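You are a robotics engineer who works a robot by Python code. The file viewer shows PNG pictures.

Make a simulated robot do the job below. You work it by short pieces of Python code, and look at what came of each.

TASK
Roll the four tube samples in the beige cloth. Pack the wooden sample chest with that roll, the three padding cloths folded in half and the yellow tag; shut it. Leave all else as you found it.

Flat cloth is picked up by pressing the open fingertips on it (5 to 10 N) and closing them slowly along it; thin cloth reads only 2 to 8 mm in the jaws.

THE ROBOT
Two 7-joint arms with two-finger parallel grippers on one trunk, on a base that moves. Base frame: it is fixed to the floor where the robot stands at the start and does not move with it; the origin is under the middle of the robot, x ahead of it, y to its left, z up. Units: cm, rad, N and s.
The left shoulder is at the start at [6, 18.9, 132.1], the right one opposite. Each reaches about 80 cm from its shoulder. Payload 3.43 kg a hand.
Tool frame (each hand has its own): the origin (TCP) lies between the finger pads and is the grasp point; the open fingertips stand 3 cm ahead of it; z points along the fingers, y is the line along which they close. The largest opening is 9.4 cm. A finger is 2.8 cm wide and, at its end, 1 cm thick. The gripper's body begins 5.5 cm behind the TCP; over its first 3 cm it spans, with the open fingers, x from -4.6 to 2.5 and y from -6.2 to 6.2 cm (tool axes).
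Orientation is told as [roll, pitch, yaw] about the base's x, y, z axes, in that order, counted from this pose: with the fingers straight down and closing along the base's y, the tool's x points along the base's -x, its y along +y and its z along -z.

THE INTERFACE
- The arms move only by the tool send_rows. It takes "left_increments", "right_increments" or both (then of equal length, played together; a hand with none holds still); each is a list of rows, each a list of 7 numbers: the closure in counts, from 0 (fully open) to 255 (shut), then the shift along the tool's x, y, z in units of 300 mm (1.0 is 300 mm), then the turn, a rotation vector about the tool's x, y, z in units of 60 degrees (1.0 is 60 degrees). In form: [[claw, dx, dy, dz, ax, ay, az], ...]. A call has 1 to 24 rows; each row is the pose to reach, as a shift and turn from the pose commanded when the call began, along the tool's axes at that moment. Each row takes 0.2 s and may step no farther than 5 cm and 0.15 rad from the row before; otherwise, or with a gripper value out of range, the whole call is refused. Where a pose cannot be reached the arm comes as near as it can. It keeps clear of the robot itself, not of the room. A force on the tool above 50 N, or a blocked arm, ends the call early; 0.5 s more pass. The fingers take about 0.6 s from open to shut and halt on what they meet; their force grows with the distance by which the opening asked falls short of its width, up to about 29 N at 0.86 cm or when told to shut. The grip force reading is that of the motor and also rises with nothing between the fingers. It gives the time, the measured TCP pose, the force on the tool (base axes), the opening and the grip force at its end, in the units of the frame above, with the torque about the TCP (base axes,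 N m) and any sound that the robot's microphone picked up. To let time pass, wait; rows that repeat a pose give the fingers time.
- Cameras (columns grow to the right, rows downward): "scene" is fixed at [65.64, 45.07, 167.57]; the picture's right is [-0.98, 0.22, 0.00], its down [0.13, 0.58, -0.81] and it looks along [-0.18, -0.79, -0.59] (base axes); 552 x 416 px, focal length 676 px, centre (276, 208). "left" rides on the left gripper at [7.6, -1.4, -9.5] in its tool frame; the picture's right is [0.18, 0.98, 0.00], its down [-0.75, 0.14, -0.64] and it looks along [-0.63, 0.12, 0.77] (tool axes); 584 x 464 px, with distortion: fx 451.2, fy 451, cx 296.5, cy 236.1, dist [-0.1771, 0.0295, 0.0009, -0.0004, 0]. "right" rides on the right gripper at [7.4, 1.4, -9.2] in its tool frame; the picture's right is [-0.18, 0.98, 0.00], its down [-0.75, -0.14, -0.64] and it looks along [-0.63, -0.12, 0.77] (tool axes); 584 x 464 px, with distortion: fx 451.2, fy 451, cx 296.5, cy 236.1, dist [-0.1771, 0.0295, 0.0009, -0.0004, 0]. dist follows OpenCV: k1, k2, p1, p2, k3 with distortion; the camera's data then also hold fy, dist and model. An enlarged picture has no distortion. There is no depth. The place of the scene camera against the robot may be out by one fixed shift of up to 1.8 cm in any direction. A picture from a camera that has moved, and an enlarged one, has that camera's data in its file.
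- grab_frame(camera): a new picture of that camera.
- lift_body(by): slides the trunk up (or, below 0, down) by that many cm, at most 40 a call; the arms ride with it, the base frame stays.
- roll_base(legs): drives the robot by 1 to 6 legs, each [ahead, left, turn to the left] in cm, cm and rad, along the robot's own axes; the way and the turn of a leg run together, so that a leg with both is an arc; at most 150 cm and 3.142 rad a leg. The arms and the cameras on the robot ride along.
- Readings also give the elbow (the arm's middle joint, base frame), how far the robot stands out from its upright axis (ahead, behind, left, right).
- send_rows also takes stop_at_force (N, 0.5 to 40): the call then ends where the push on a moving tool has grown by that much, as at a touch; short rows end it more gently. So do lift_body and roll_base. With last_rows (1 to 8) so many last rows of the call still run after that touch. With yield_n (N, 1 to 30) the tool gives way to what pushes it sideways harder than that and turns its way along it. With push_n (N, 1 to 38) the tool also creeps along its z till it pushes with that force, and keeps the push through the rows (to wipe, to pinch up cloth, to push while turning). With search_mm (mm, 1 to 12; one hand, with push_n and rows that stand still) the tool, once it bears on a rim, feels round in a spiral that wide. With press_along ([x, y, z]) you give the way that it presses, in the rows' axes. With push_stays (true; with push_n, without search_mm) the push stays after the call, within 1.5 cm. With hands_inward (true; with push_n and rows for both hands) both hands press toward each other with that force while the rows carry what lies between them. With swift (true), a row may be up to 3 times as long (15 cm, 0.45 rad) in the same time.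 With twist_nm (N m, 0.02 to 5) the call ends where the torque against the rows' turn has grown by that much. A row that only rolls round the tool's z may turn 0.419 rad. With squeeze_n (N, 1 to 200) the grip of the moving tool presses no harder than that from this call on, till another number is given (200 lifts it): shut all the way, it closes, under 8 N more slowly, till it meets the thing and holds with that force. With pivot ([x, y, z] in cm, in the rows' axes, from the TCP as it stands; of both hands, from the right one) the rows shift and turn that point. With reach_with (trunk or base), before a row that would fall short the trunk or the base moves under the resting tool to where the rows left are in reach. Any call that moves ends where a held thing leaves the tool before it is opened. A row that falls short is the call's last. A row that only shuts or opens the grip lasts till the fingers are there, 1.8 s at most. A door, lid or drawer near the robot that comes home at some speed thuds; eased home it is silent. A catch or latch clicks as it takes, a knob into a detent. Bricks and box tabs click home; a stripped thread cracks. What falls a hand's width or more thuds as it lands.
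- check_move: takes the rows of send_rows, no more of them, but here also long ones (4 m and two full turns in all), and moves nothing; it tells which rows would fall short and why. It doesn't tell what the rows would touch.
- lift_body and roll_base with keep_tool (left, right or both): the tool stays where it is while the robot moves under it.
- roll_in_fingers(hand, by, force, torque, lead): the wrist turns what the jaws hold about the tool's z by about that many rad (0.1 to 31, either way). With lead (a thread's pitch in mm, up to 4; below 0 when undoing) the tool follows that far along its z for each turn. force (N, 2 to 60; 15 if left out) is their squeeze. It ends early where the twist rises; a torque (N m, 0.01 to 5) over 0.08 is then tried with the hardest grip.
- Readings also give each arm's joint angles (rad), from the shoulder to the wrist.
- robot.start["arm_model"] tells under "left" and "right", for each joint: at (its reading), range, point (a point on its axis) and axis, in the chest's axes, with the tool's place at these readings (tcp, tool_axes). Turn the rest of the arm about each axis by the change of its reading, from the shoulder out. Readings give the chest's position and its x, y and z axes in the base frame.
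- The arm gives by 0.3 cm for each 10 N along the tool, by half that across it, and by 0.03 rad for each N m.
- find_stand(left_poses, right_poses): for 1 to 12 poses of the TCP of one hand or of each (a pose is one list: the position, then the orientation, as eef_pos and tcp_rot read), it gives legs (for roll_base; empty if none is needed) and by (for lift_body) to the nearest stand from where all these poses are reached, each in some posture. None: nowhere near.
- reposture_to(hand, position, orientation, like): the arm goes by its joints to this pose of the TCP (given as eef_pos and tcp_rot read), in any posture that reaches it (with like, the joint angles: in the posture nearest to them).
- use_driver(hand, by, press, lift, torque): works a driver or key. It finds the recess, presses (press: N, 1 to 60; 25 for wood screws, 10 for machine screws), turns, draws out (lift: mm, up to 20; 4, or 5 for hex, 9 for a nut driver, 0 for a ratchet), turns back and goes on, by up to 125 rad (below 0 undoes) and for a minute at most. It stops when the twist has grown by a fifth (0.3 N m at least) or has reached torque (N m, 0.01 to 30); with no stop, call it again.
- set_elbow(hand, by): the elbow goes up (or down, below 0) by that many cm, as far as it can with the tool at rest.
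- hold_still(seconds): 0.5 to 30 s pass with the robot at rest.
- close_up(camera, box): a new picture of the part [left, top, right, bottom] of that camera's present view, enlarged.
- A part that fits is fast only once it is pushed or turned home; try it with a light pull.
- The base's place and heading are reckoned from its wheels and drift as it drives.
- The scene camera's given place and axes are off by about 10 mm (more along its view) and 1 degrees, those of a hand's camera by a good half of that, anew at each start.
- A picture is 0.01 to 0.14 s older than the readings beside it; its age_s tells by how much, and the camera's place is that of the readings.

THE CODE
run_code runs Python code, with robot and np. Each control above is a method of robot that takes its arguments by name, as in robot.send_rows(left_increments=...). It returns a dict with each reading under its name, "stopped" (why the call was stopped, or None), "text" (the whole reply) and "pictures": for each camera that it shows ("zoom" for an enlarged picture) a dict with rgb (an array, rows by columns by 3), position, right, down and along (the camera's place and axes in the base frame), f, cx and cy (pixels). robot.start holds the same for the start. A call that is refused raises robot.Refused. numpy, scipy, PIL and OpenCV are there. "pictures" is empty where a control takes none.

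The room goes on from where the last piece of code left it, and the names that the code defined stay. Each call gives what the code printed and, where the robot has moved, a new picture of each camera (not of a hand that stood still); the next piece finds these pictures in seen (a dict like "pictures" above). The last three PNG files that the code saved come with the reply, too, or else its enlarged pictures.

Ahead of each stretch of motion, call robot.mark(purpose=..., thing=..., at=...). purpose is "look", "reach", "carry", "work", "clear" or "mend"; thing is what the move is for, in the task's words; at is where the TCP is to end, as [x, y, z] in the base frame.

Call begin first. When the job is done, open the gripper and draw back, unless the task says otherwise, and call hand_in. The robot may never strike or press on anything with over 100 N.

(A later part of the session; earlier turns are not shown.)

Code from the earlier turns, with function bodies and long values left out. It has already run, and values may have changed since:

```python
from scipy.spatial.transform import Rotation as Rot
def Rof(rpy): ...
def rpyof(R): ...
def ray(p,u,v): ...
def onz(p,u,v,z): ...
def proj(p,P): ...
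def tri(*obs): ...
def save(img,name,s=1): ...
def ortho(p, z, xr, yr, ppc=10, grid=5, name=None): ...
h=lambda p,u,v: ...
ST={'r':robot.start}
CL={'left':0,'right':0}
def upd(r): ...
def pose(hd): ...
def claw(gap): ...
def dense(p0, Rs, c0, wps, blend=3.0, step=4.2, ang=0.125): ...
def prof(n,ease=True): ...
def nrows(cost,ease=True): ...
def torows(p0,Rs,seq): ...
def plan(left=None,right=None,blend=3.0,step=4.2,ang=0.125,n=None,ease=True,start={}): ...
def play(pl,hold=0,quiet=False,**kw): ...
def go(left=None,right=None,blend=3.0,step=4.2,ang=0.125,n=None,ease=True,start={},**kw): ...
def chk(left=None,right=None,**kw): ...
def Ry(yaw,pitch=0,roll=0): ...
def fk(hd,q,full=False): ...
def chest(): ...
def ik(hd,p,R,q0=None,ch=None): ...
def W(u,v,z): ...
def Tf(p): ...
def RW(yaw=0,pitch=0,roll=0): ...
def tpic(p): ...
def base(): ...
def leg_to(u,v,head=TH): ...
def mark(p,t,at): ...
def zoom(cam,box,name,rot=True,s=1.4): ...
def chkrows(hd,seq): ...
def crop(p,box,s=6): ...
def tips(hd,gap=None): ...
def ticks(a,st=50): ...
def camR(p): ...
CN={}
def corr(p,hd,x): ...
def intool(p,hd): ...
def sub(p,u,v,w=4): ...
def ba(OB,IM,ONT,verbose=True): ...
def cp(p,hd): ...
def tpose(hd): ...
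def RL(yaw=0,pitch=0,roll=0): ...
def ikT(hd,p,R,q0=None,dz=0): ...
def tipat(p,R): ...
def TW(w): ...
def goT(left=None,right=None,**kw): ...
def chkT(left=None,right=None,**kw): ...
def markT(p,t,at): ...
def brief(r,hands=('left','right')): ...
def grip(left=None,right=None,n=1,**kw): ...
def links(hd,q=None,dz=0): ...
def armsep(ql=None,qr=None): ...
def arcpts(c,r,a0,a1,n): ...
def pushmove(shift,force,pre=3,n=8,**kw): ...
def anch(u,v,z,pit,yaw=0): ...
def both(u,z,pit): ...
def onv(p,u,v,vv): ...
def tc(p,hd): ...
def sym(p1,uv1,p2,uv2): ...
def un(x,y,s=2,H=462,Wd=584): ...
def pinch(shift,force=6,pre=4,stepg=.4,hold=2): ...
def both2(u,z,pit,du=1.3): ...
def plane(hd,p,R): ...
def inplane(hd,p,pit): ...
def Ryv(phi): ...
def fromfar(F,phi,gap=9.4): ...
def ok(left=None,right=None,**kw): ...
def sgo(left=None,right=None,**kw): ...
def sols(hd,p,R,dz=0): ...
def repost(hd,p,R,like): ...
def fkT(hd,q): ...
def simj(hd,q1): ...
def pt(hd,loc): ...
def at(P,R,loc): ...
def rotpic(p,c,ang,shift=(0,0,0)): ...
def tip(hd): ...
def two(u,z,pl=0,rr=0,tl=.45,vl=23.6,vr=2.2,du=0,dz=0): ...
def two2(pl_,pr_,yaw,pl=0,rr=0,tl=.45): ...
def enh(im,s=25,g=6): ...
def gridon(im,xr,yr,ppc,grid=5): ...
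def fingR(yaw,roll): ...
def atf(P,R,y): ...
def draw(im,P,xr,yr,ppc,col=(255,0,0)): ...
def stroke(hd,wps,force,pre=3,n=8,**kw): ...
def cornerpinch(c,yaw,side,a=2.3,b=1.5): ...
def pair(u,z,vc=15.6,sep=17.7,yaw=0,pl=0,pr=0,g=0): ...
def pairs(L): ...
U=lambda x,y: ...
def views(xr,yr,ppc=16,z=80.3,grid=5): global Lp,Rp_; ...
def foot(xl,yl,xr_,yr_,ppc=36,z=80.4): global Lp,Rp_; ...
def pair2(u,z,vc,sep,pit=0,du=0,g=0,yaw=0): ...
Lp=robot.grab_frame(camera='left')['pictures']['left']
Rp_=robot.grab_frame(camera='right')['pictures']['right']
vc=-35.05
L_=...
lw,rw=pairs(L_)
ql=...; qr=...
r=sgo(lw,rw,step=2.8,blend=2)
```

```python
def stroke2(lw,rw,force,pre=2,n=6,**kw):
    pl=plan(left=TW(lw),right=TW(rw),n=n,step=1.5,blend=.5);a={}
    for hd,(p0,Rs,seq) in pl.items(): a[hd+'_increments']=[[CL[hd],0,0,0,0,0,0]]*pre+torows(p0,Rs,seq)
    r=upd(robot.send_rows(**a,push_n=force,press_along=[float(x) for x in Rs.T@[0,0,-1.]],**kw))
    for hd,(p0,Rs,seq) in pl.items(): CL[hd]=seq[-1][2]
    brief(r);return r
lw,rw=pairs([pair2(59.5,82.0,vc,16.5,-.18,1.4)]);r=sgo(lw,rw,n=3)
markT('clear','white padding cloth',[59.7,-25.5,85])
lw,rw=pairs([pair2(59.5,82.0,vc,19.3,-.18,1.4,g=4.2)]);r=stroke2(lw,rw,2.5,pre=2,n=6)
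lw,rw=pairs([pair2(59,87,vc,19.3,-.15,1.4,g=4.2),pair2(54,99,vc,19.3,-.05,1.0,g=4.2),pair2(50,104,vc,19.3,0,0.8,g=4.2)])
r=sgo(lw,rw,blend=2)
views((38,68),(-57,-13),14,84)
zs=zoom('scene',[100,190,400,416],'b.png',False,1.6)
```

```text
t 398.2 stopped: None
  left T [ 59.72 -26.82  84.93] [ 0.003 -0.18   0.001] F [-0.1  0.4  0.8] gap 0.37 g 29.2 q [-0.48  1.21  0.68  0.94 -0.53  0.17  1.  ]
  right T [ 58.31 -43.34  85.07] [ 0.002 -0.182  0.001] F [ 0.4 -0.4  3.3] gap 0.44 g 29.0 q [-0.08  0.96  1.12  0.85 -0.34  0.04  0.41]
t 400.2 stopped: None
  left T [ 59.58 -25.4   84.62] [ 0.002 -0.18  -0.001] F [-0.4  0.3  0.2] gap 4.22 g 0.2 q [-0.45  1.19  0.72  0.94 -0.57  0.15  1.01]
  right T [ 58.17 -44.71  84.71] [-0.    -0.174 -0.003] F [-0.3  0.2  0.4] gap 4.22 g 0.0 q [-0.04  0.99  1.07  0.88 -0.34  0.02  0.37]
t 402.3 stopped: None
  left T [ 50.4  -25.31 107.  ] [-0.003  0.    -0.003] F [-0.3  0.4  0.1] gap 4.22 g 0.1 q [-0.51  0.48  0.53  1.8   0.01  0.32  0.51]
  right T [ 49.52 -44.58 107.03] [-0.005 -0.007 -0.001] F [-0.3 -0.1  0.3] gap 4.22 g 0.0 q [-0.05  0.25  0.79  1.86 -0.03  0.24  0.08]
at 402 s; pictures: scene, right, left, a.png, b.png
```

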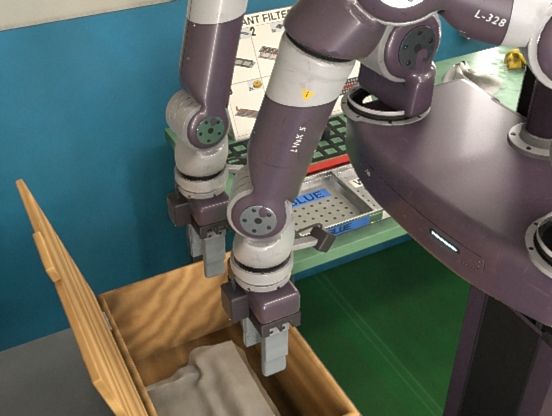

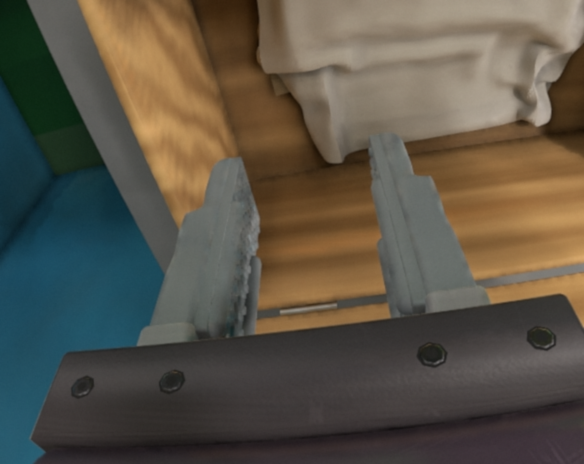

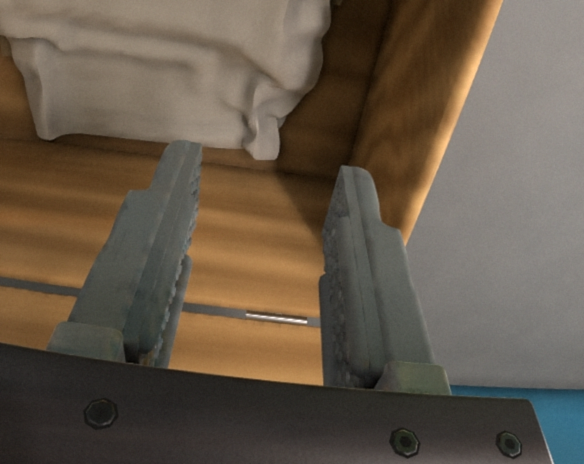

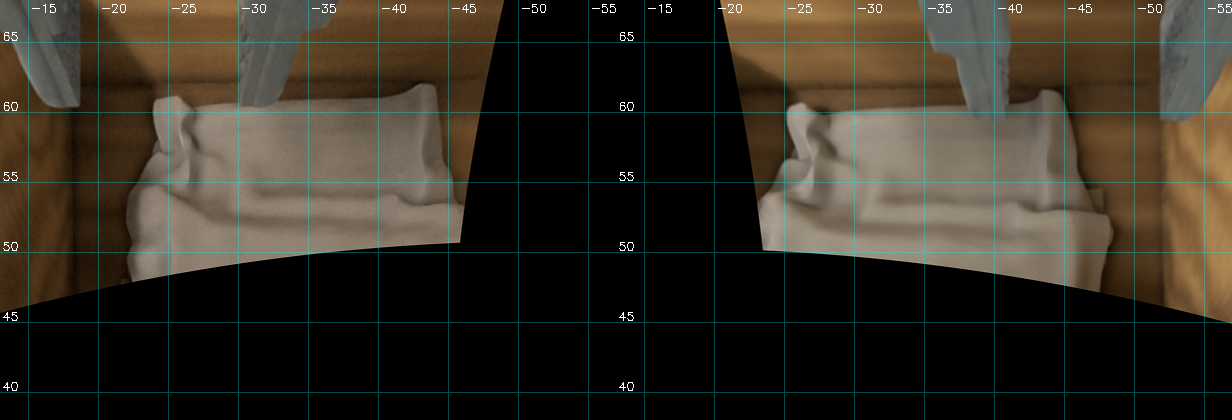

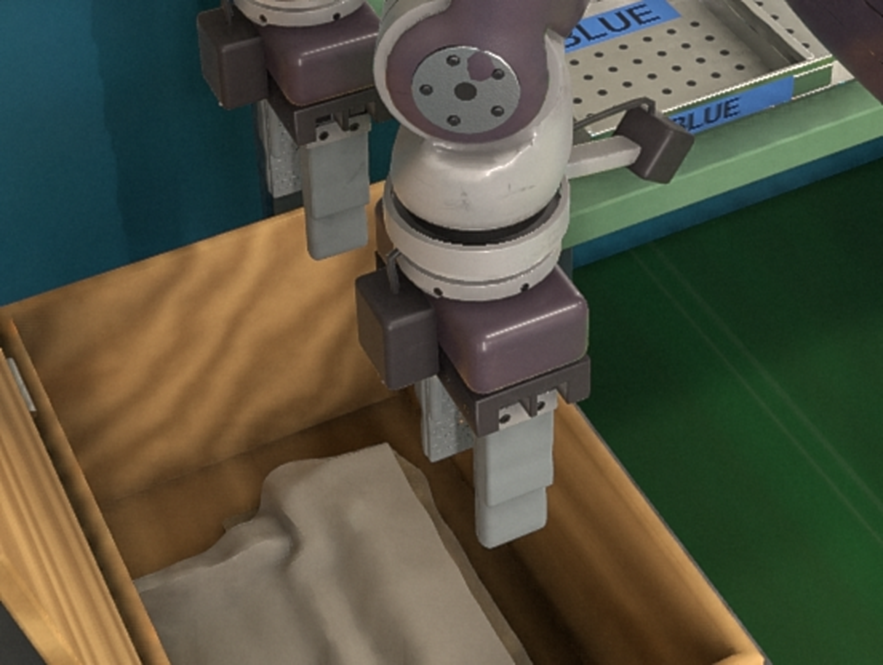

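```python
markT('clear','white padding cloth',[43,-25,110])
lw,rw=pairs([pair2(43,106.5,vc,19.3,0.08,0.8,g=4.2)])
r=sgo(lw,rw,blend=2)
views((38,68),(-57,-13),14,84)
zA=zoom('left',[0,0,380,300],'b.png',True,1.6);zB=zoom('right',[204,0,584,300],'c.png',True,1.6)
```

```text
t 403.9 stopped: None
  left T [ 43.68 -25.46 109.44] [0.002 0.077 0.006] F [-0.3  0.1  0.2] gap 4.22 g 0.0 q [-0.61  0.33  0.56  1.98  0.12  0.34  0.5 ]
  right T [ 42.76 -44.67 109.51] [0.    0.084 0.   ] F [-0.1 -0.3 -0.2] gap 4.22 g 0.0 q [-0.05  0.08  0.8   2.06  0.01  0.28  0.03]
at 404 s; pictures: scene, right, left, a.png, b.png, c.png
```

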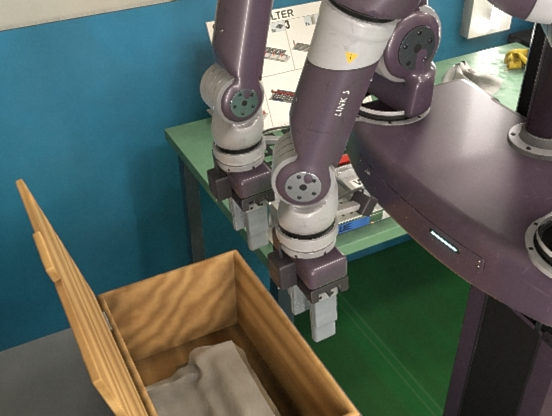

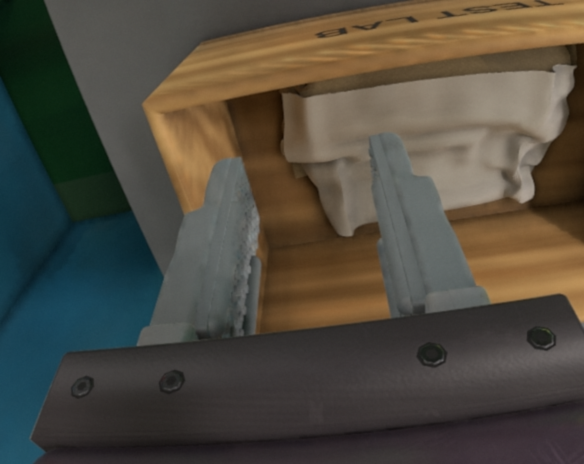

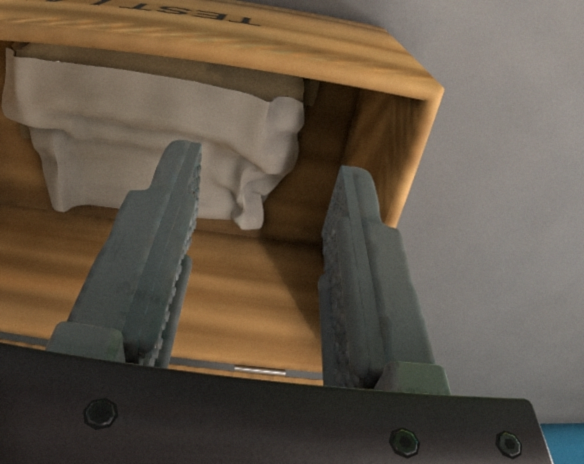

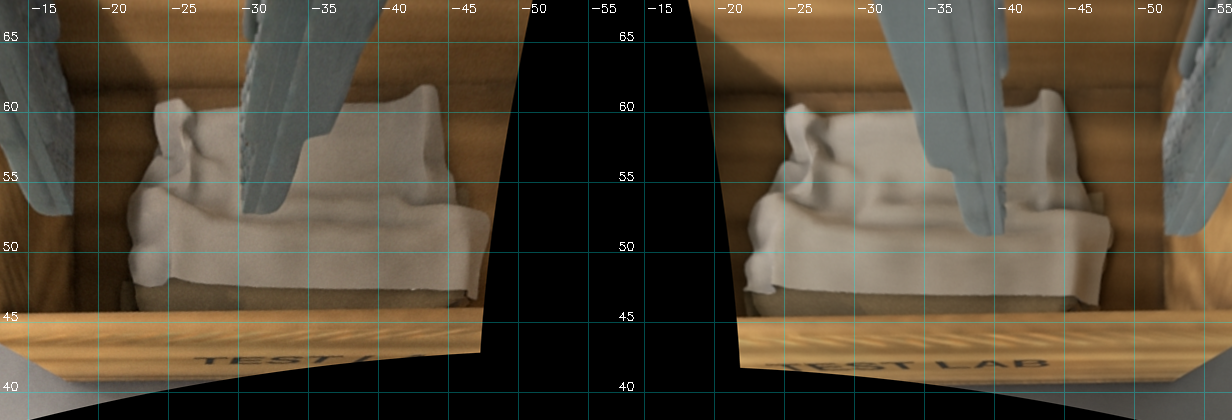

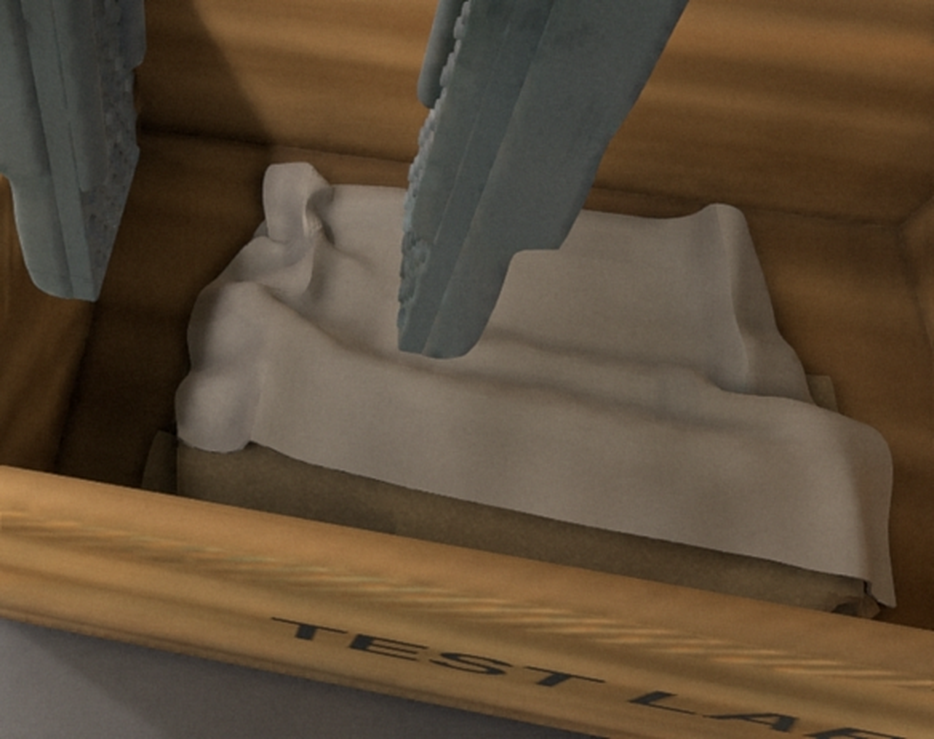

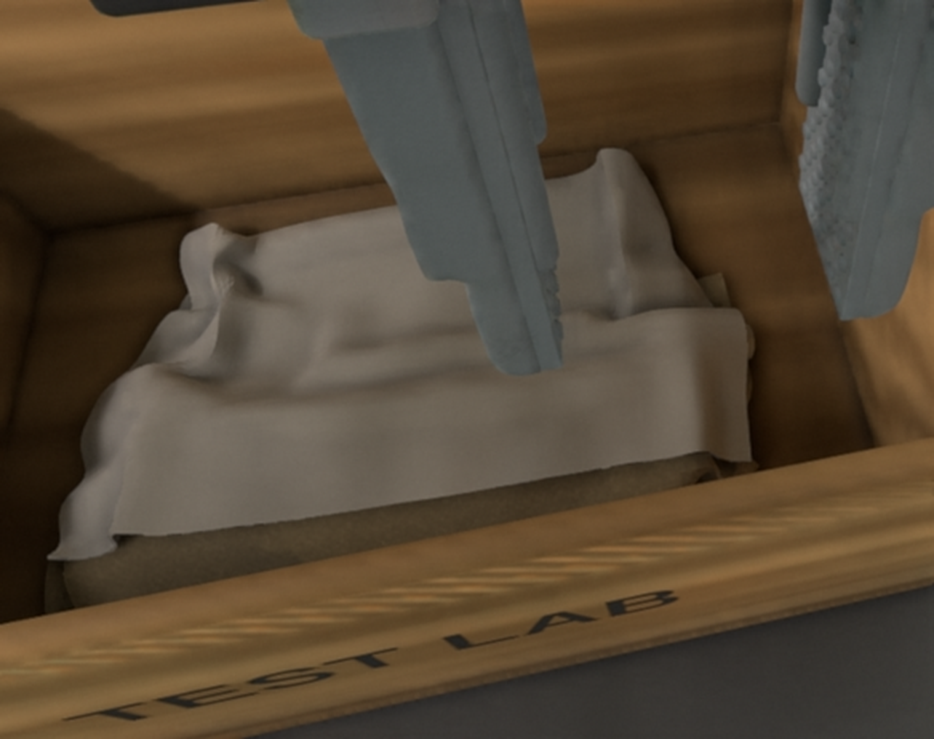

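```python
Rl_=RL(-.75,.1);Rr__=RL(.75,.1)
for hd,R_,c in (('left',Rl_,[44,-13.5,112.5]),('right',Rr__,[44,-56.5,112.5])):
    print(hd,np.array(c)-R_@CN[hd][0])
pl1=np.array([44,-13.5,113])-Rl_@CN['left'][0];pr1=np.array([44,-56.5,113])-Rr__@CN['right'][0]
markT('look','ends of the folded white padding cloth',pl1)
r=sgo([(pl1,Rl_,5)],[(pr1,Rr__,5)])
Lp=robot.grab_frame(camera='left')['pictures']['left'];Rp_=robot.grab_frame(camera='right')['pictures']['right']
def boxat(p,hd,P,w=200):
    x,y=proj(cp(p,hd),P)[0];h=w*464/584;x=np.clip(x,w/2,584-w/2);y=np.clip(y,h/2,464-h/2);return [x-w/2,y-h/2,x+w/2,y+h/2]
def gam(z,name,rot=True,s=1.6,g=.6):
    im=(255*(z['rgb']/max(np.percentile(z['rgb'],99),1)).clip(0,1)**g);save(im[::-1,::-1] if rot else im,name,s)
zA=zoom('left',boxat(Lp,'left',[52,-23,84],240),'b.png');zB=zoom('right',boxat(Rp_,'right',[52,-47,84],240),'c.png');gam(zA,'b.png',g=.9);gam(zB,'c.png',g=.9)
```

```text
left [ 49.89  -16.836 102.328]
right [ 49.738 -52.972 102.601]
t 405.9 stopped: None
  left T [ 49.85 -16.85 102.77] [-0.002  0.104 -0.751] F [-0.1  0.2  0.2] gap 4.93 g 0.1 q [-0.31  0.56  0.61  1.79 -0.15  0.28 -0.29]
  right T [ 49.76 -52.97 103.07] [0.002 0.1   0.75 ] F [-0.5 -0.4  0.1] gap 4.83 g 0.0 q [ 0.18  0.45  0.76  1.74 -0.3   0.27 -0.64]
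at 406 s; pictures: scene, right, left, b.png, c.png
```

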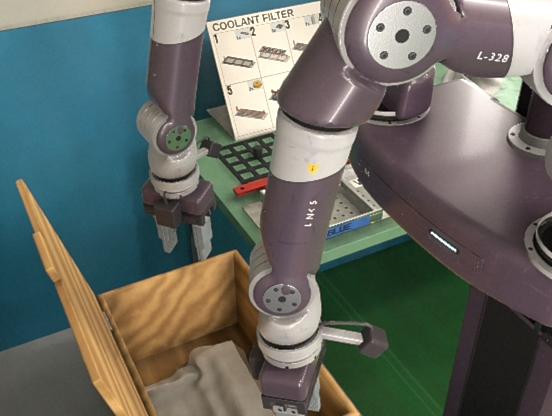

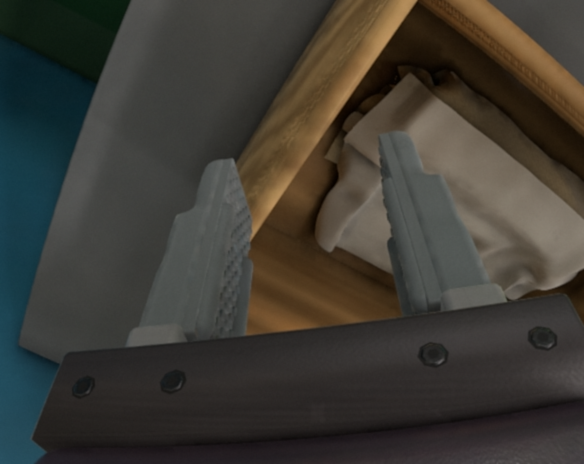

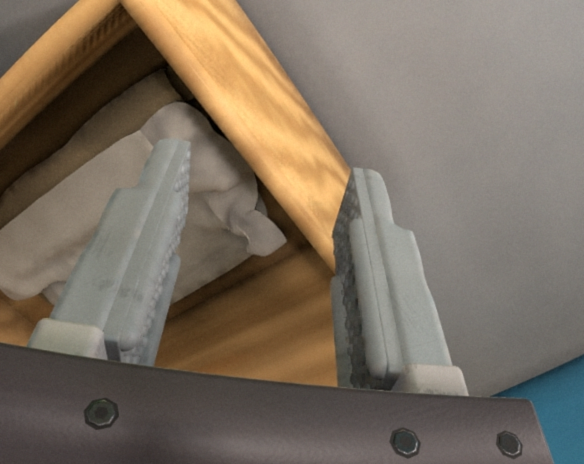

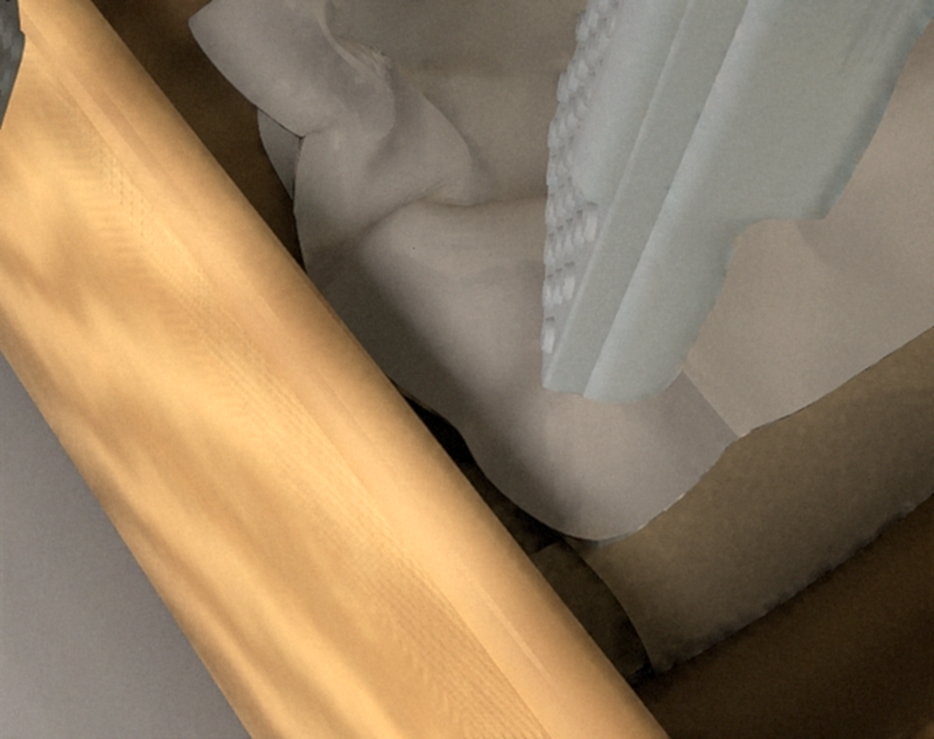

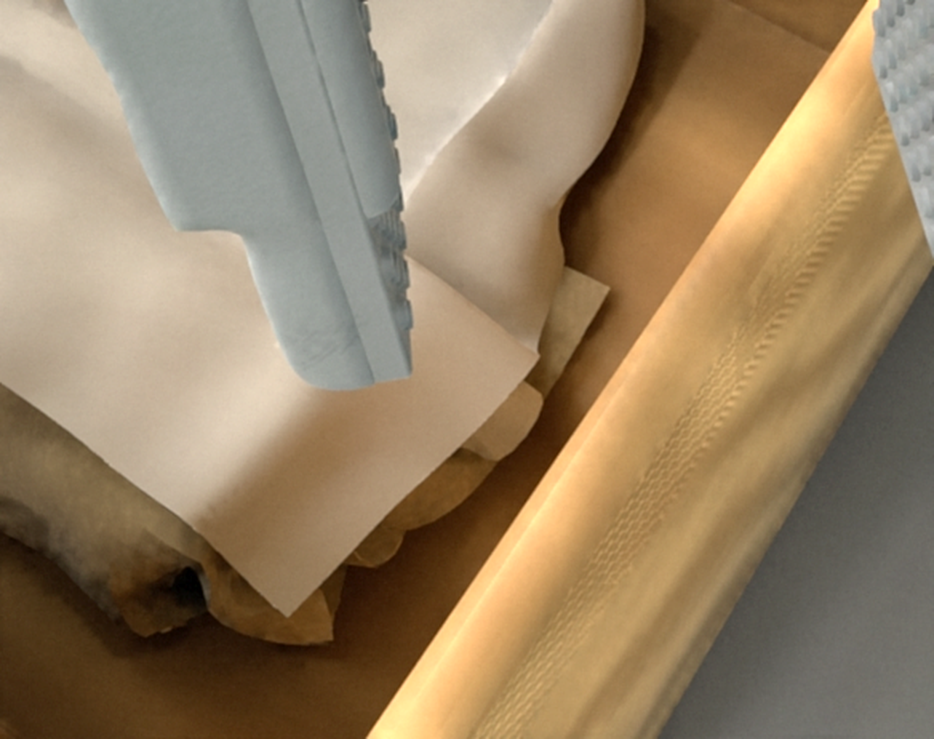

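```python
cB=cp(zB,'right');U=lambda x,y:un(x,y,1.6)
for nm,xy,zz in (('bit',(510,420),83),('dark',(430,490),82.5),('dark2',(380,548),82.5),('topcorner',(288,615),84),('ridge',(205,530),85),('floorcorner',(608,290),81.3),('topside',(538,355),84)): print(nm,onz(cB,*U(*xy),zz).round(1))
def avgzoom(cam,box,n=4):
    zs_=[robot.close_up(camera=cam,box=[int(b) for b in box])['pictures']['zoom'] for _ in range(n)]
    z=dict(zs_[0]);z['rgb']=np.mean([q['rgb'].astype(np.float32) for q in zs_],0);return z
zA2=avgzoom('left',boxat(Lp,'left',[51,-33,84],260));zB2=avgzoom('right',boxat(Rp_,'right',[51,-37,84],280));zS=avgzoom('scene',[130,325,270,416])
def strt(z,lo,hi):
    f=z['rgb'].mean(2);return np.repeat(np.clip((f-lo)/(hi-lo)*255,0,255)[...,None],3,2)
for z,nm,rot in ((zA2,'a.png',1),(zB2,'b.png',1),(zS,'c.png',0)):
    c=z['rgb'];m=(c[...,2]/c[...,0]>.72)&(c[...,2]/c[...,0]<.93);f=c.mean(2)[m];lo,hi=np.percentile(f,[3,97]);im=strt(z,lo,hi);save(im[::-1,::-1] if rot else im,nm,1.6)
```

```text
bit [ 51.3 -48.1  83. ]
dark [ 49.5 -47.5  82.5]
dark2 [ 48.1 -47.3  82.5]
topcorner [ 46.1 -47.2  84. ]
ridge [ 46.3 -45.3  85. ]
floorcorner [ 55.3 -47.6  81.3]
topside [ 52.4 -48.   84. ]
code182:10: RuntimeWarning: invalid value encountered in divide
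  c=z['rgb'];m=(c[...,2]/c[...,0]>.72)&(c[...,2]/c[...,0]<.93);f=c.mean(2)[m];lo,hi=np.percentile(f,[3,97]);im=strt(z,lo,hi);save(im[::-1,::-1] if rot else im,nm,1.6)
at 406 s; pictures: a.png, b.png, c.png
```

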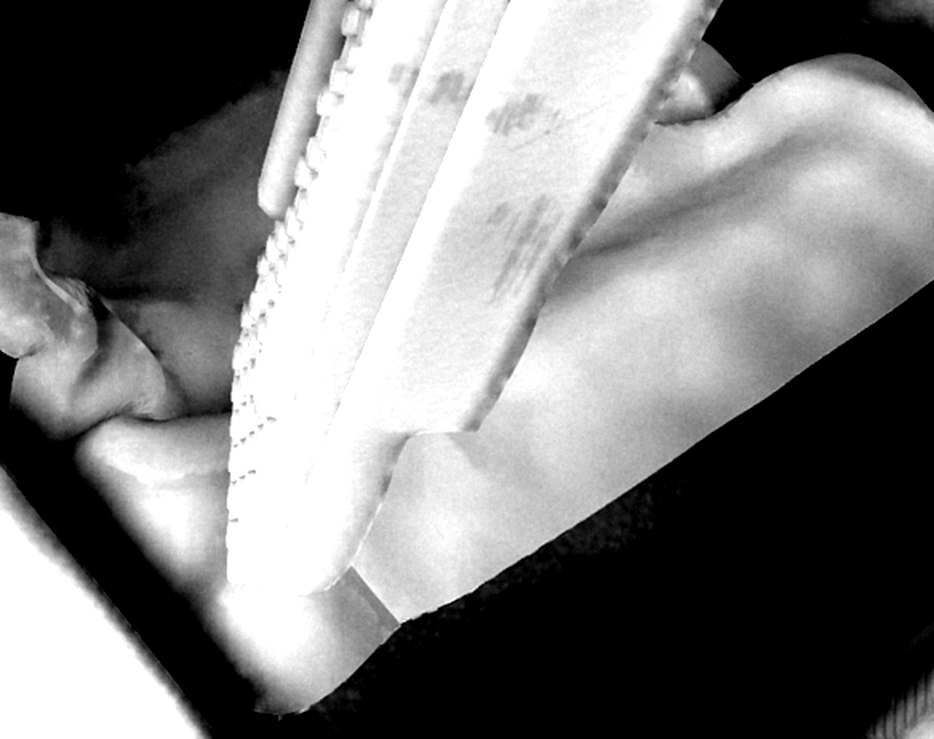

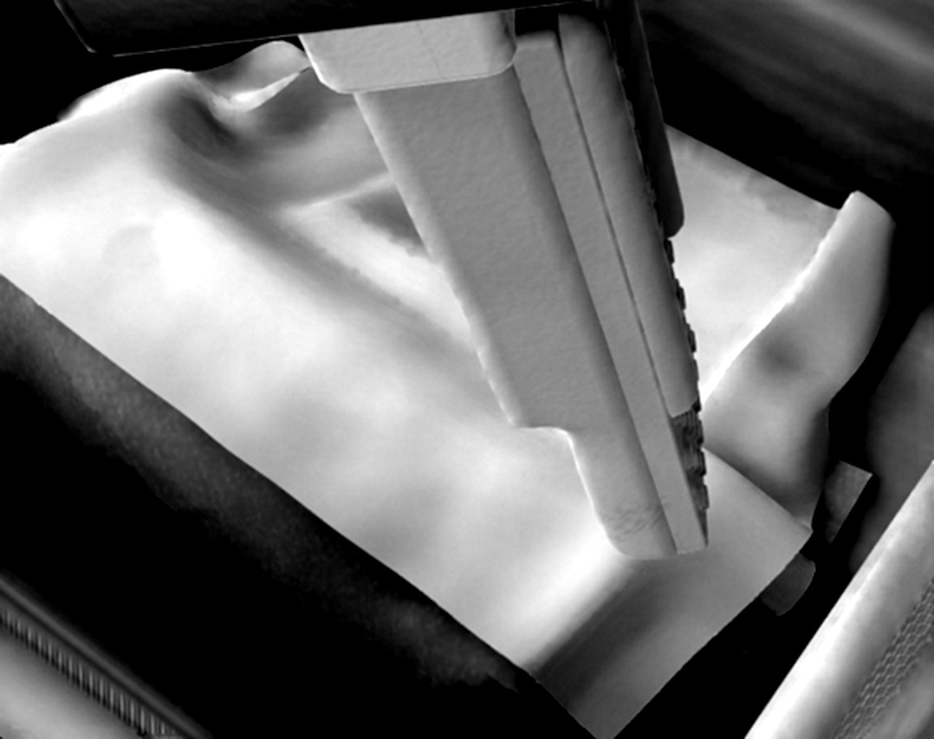

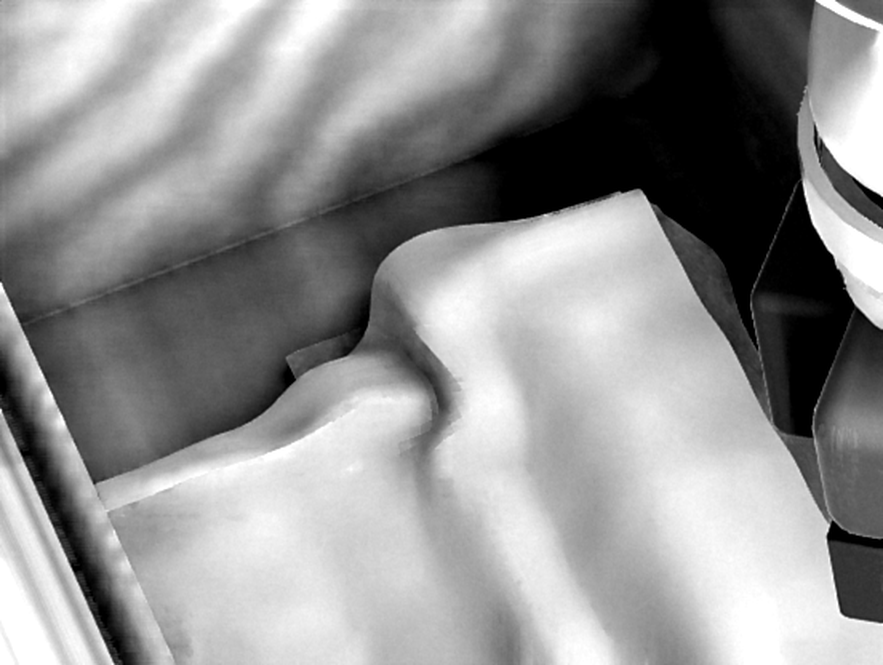

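```python
zB3=avgzoom('right',boxat(Rp_,'right',[50,-47.5,83.3],105),6);gam(zB3,'a.png',g=.8)
zA3=avgzoom('left',boxat(Lp,'left',[49.5,-22.5,83.5],120),6)
c=zA3['rgb'];save(np.clip((c/130.)**.8*255,0,255)[::-1,::-1],'b.png',1.6)
print(ST['r']['clock'])
```

```text
405.9
at 406 s; pictures: a.png, b.png
```

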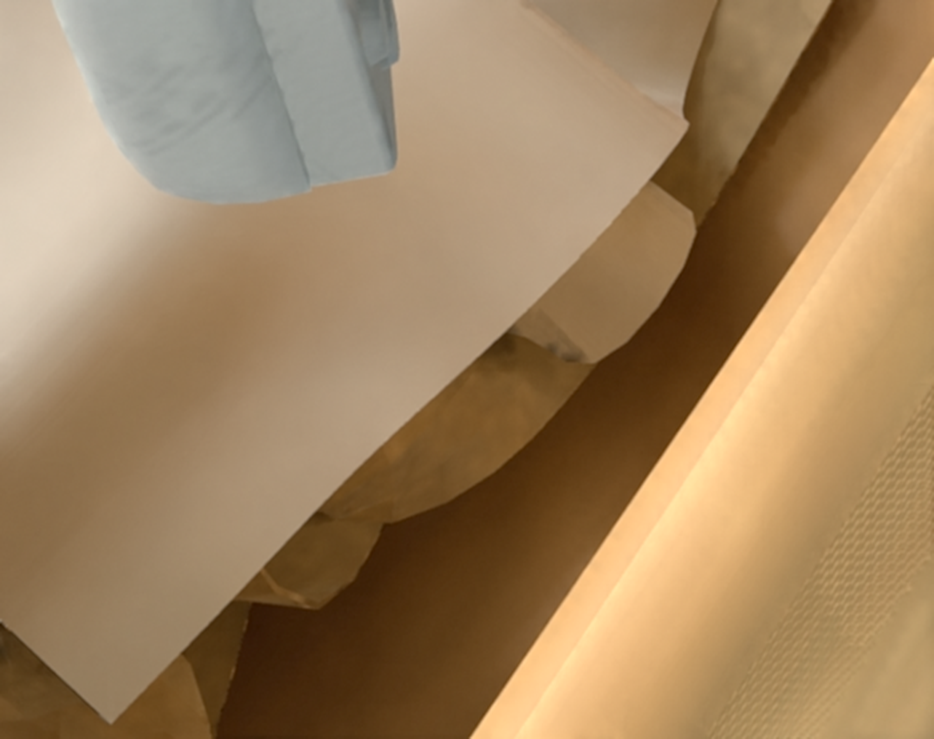

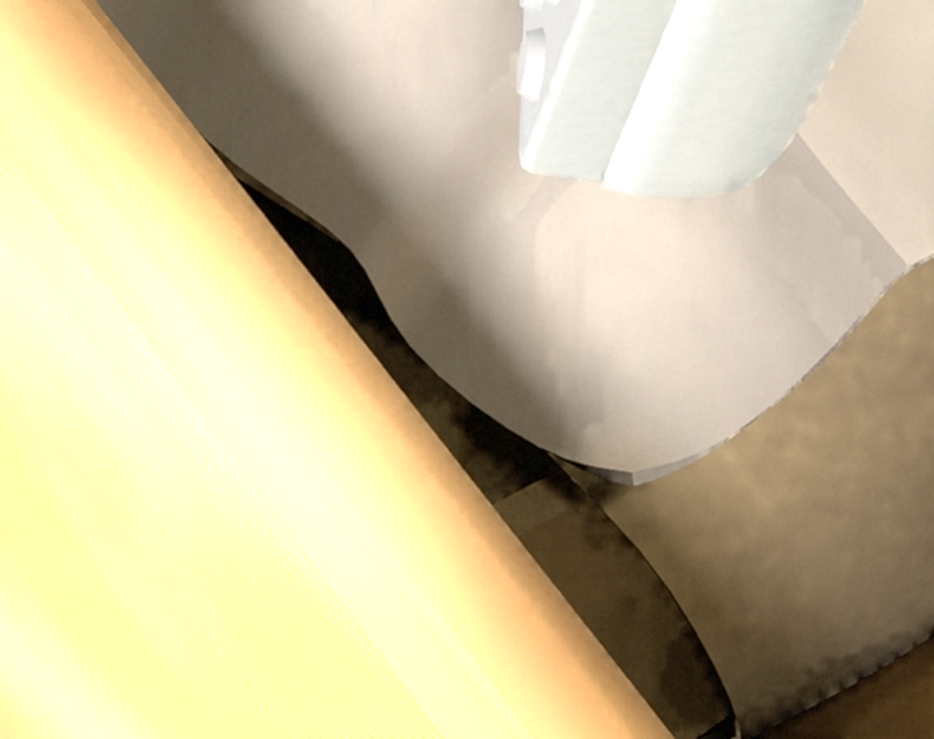

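```python
Rp0=RL(0,-.18)
markT('mend','folded white padding cloth',[59.4,-26.3,85])
lw=[([52,-24,104],RL(-.25,0),3.6),(tipat([57,-26.2,93],RL(0,-.12)),RL(0,-.12),3.6),(tipat([59.6,-26.3,85.2],Rp0),Rp0,3.6)]
rw=[([51.5,-46,104],RL(.25,0),3.6),(tipat([56.2,-44,93],RL(0,-.12)),RL(0,-.12),3.6),(tipat([58.8,-43.9,85.2],Rp0),Rp0,3.6)]
r=sgo(lw,rw,blend=3,step=3.5);print(armsep())
foot((52,66),(-35,-18),(52,66),(-53,-36),36,82.5)
```

```text
t 408.6 stopped: None
  left T [ 59.13 -26.38  88.24] [-0.002 -0.181 -0.005] F [0.1 0.1 0.4] gap 3.6 g 0.0 q [-0.48  1.04  0.78  1.02 -0.54  0.16  1.  ]
  right T [ 58.26 -43.85  88.2 ] [-0.002 -0.178  0.004] F [-0.3 -0.1  0.5] gap 3.6 g 0.0 q [-0.06  1.02  0.7   1.34  0.13 -0.1  -0.08]
(np.float64(17.6), array([ 55., -26., 108.]), array([ 55., -44., 108.]))
at 409 s; pictures: scene, right, left, a.png
```

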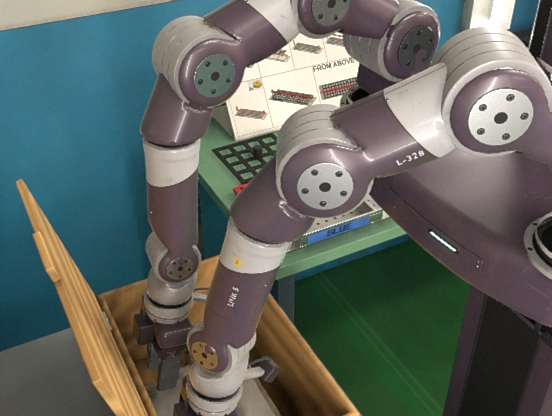

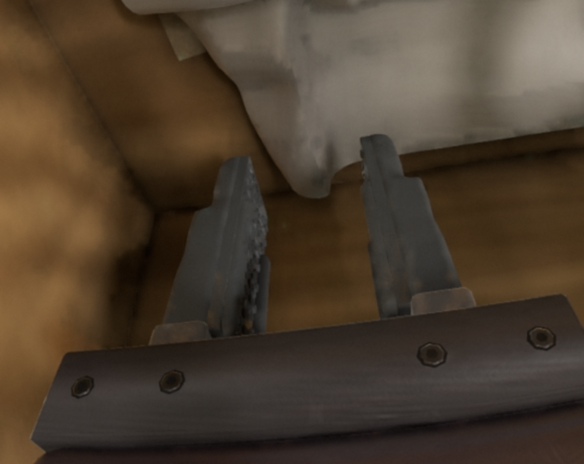

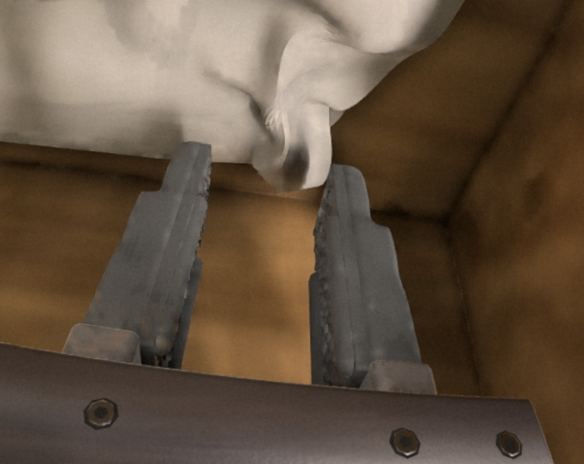

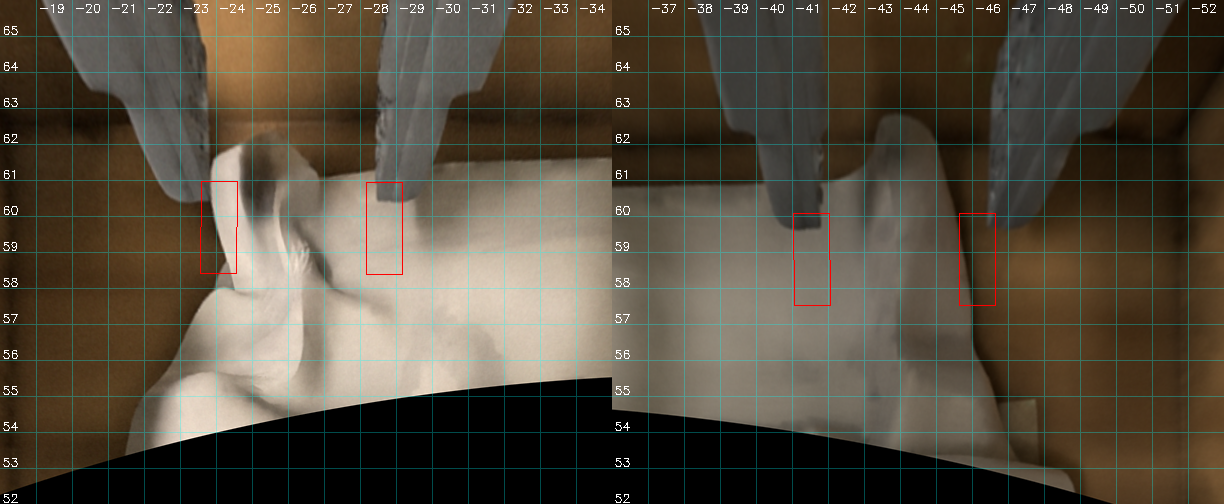

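```python
r=sgo([(tipat([59.6,-26.05,81.9],Rp0),Rp0,3.8)],[(tipat([59.1,-43.75,81.9],Rp0),Rp0,3.8)],step=2)
r=grip(left=0,right=0)
```

```text
t 409.5 stopped: None
  left T [ 59.07 -26.03  84.84] [-0.002 -0.18   0.002] F [-0.3  0.3  0.3] gap 3.6 g 0.0 q [-0.47  1.16  0.77  0.91 -0.55  0.16  1.01]
  right T [ 58.58 -43.8   84.77] [ 0.002 -0.187 -0.005] F [-0.3 -0.   0.3] gap 3.6 g 0.1 q [-0.06  1.14  0.69  1.22  0.1  -0.1  -0.04]
t 410.8 stopped: None
  left T [ 59.07 -26.13  84.92] [-0.003 -0.178  0.001] F [-0.2 -2.3  0.9] gap 0.37 g 29.1 q [-0.47  1.17  0.76  0.92 -0.53  0.15  1.  ]
  right T [ 58.56 -43.72  84.87] [ 0.005 -0.185 -0.005] F [-1.   1.9  3.2] gap 0.44 g 29.2 q [-0.06  1.14  0.7   1.22  0.08 -0.1  -0.02]
at 411 s; pictures: scene, right, left
```

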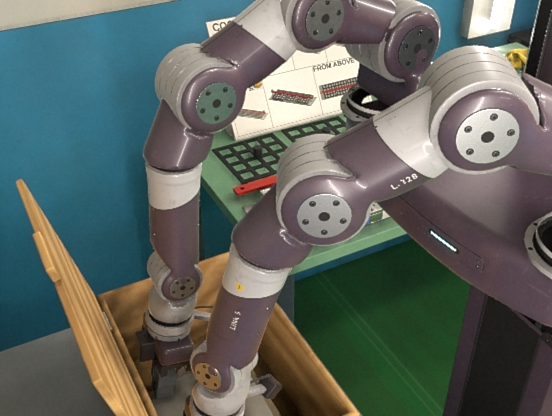

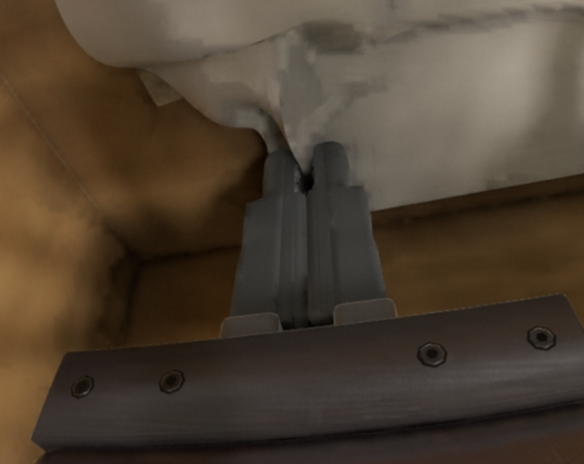

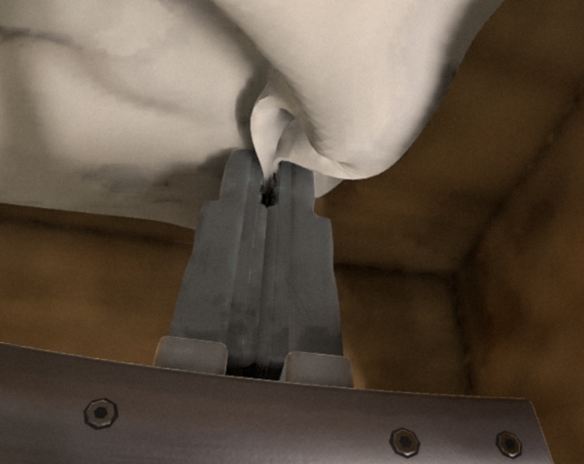

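```python
vc=-34.9
lw,rw=pairs([pair2(58.6,87,vc,17.2,-.16,.5),pair2(53,100,vc,17.2,-.1,.5),pair2(49,111,vc,17.2,-.05,.5),pair2(41,111.5,vc,17.2,0,.5)])
markT('mend','folded white padding cloth',lw[-1][0])
r=sgo(lw,rw,step=3.2,blend=3);print(armsep())
zs=zoom('scene',[200,190,420,380],'b.png',False,1.8)
```

```text
CHECK: right hand would fall short: row 10, 11, 12, 13, 14 (row 10: joint 5 at its end (1 is at the shoulder); short by 3.2 cm and 0.017 rad; another posture of the arm reaches the last pose; with reach_with the robot looks for a place from which the rows are in reach)
Traceback (most recent call last):
  File "code186", line 4, in <module>
    r=sgo(lw,rw,step=3.2,blend=3);print(armsep())
  File "code111", line 11, in sgo
    if not ok(left,right,**kw): raise RuntimeError('not in reach')
                                ^^^^^^^^^^^^^^^^^^^^^^^^^^^^^^^^^^
RuntimeError: not in reach
at 411 s; pictures: scene
```

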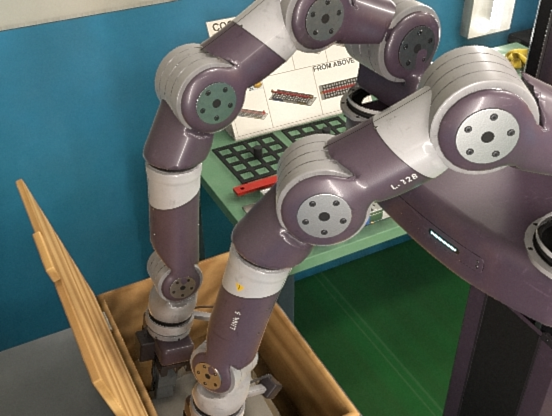

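```python
for cand in ([pair2(58.3,86,vc,17.2,-.12,.5),pair2(55.5,92,vc,17.2,0,.5),pair2(49,111,vc,17.2,0,.5),pair2(41,111.5,vc,17.2,0,.5)],
             [pair2(58.3,85,vc,17.2,-.08,.5),pair2(56.5,89,vc,17.2,0,.5),pair2(49,111,vc,17.2,0,.5),pair2(41,111.5,vc,17.2,0,.5)]):
    lw,rw=pairs(cand)
    if ok(lw,rw,step=3.2,blend=3): break
r=sgo(lw,rw,step=3.2,blend=3);print(armsep())
zs=zoom('scene',[200,190,420,380],'b.png',False,1.8)
```

```text
CHECK: right hand would fall short: row 4, 5, 6, 7, 8, 9, 10, 11, 12, 13, 14 (row 4: the arm can't take that pose from this posture; short by 1.0 cm and 0.017 rad; another posture of the arm reaches the last pose; with reach_with the robot looks for a place from which the rows are in reach)
CHECK: right hand would fall short: row 4, 5, 6, 7, 8, 9, 10, 11, 12, 13, 14 (row 4: joint 5 at its end (1 is at the shoulder); short by 1.0 cm and 0.0 rad; another posture of the arm reaches the last pose; with reach_with the robot looks for a place from which the rows are in reach)
CHECK: right hand would fall short: row 4, 5, 6, 7, 8, 9, 10, 11, 12, 13, 14 (row 4: joint 5 at its end (1 is at the shoulder); short by 1.0 cm and 0.0 rad; another posture of the arm reaches the last pose; with reach_with the robot looks for a place from which the rows are in reach)
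Traceback (most recent call last):
  File "code187", line 5, in <module>
    r=sgo(lw,rw,step=3.2,blend=3);print(armsep())
  File "code111", line 11, in sgo
    if not ok(left,right,**kw): raise RuntimeError('not in reach')
                                ^^^^^^^^^^^^^^^^^^^^^^^^^^^^^^^^^^
RuntimeError: not in reach
at 411 s; pictures: scene
```

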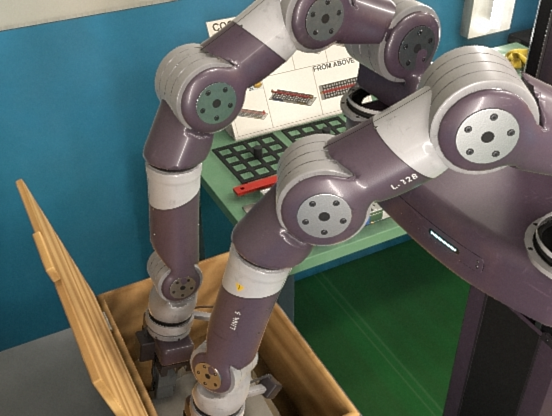

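```python
import io,contextlib
def okq(*a,**k):
    with contextlib.redirect_stdout(io.StringIO()): return ok(*a,**k)
def rolled(w,ro,idx=None):
    out=[]
    for i,(p,R_,g) in enumerate(w):
        if idx is None or i in idx:
            t_=np.array(p)+3*R_[:,2];R2=Rot.from_euler('x',ro).as_matrix()@R_;out.append((tipat(t_,R2),R2,g))
        else: out.append((p,R_,g))
    return out
cand=[pair2(58.3,86,vc,17.2,-.12,.5),pair2(55.5,92,vc,17.2,0,.5),pair2(49,111,vc,17.2,0,.5),pair2(41,111.5,vc,17.2,0,.5)]
lw,rw=pairs(cand)
for st in (3.2,4.2):
    print(st,[(ro,okq(lw,rolled(rw,ro,(0,1)),step=st,blend=3)) for ro in (-.04,-.025,-.015,-.008,0,.008,.015,.025,.04)])
```

```text
3.2 [(-0.04, False), (-0.025, False), (-0.015, False), (-0.008, False), (0, False), (0.008, True), (0.015, True), (0.025, True), (0.04, True)]
4.2 [(-0.04, False), (-0.025, False), (-0.015, False), (-0.008, False), (0, False), (0.008, True), (0.015, True), (0.025, True), (0.04, True)]
at 411 s; pictures: scene
```

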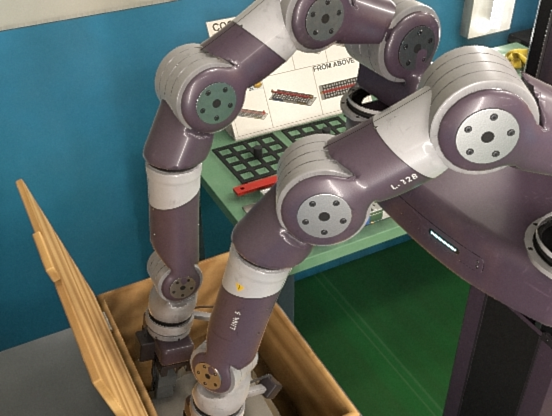

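```python
r=sgo(lw,rolled(rw,.015,(0,1)),step=3.4,blend=3);print(armsep())
zs=zoom('scene',[200,190,420,380],'b.png',False,1.8)
```

```text
t 414.2 stopped: None
  left T [ 41.08 -26.32 114.4 ] [ 0.    -0.001  0.001] F [ 0.1 -0.  -0.2] gap 0.37 g 28.7 q [-0.72  0.09  0.59  2.07 -0.    0.39  0.72]
  right T [ 40.83 -43.45 114.46] [-0.007  0.    -0.001] F [-0.   0.2 -0.1] gap 0.41 g 28.8 q [-0.13 -0.07  0.63  2.31 -0.03  0.28  0.15]
(np.float64(16.9), array([ 41., -26., 135.]), array([ 41., -43., 135.]))
at 414 s; pictures: scene, right, left, b.png
```

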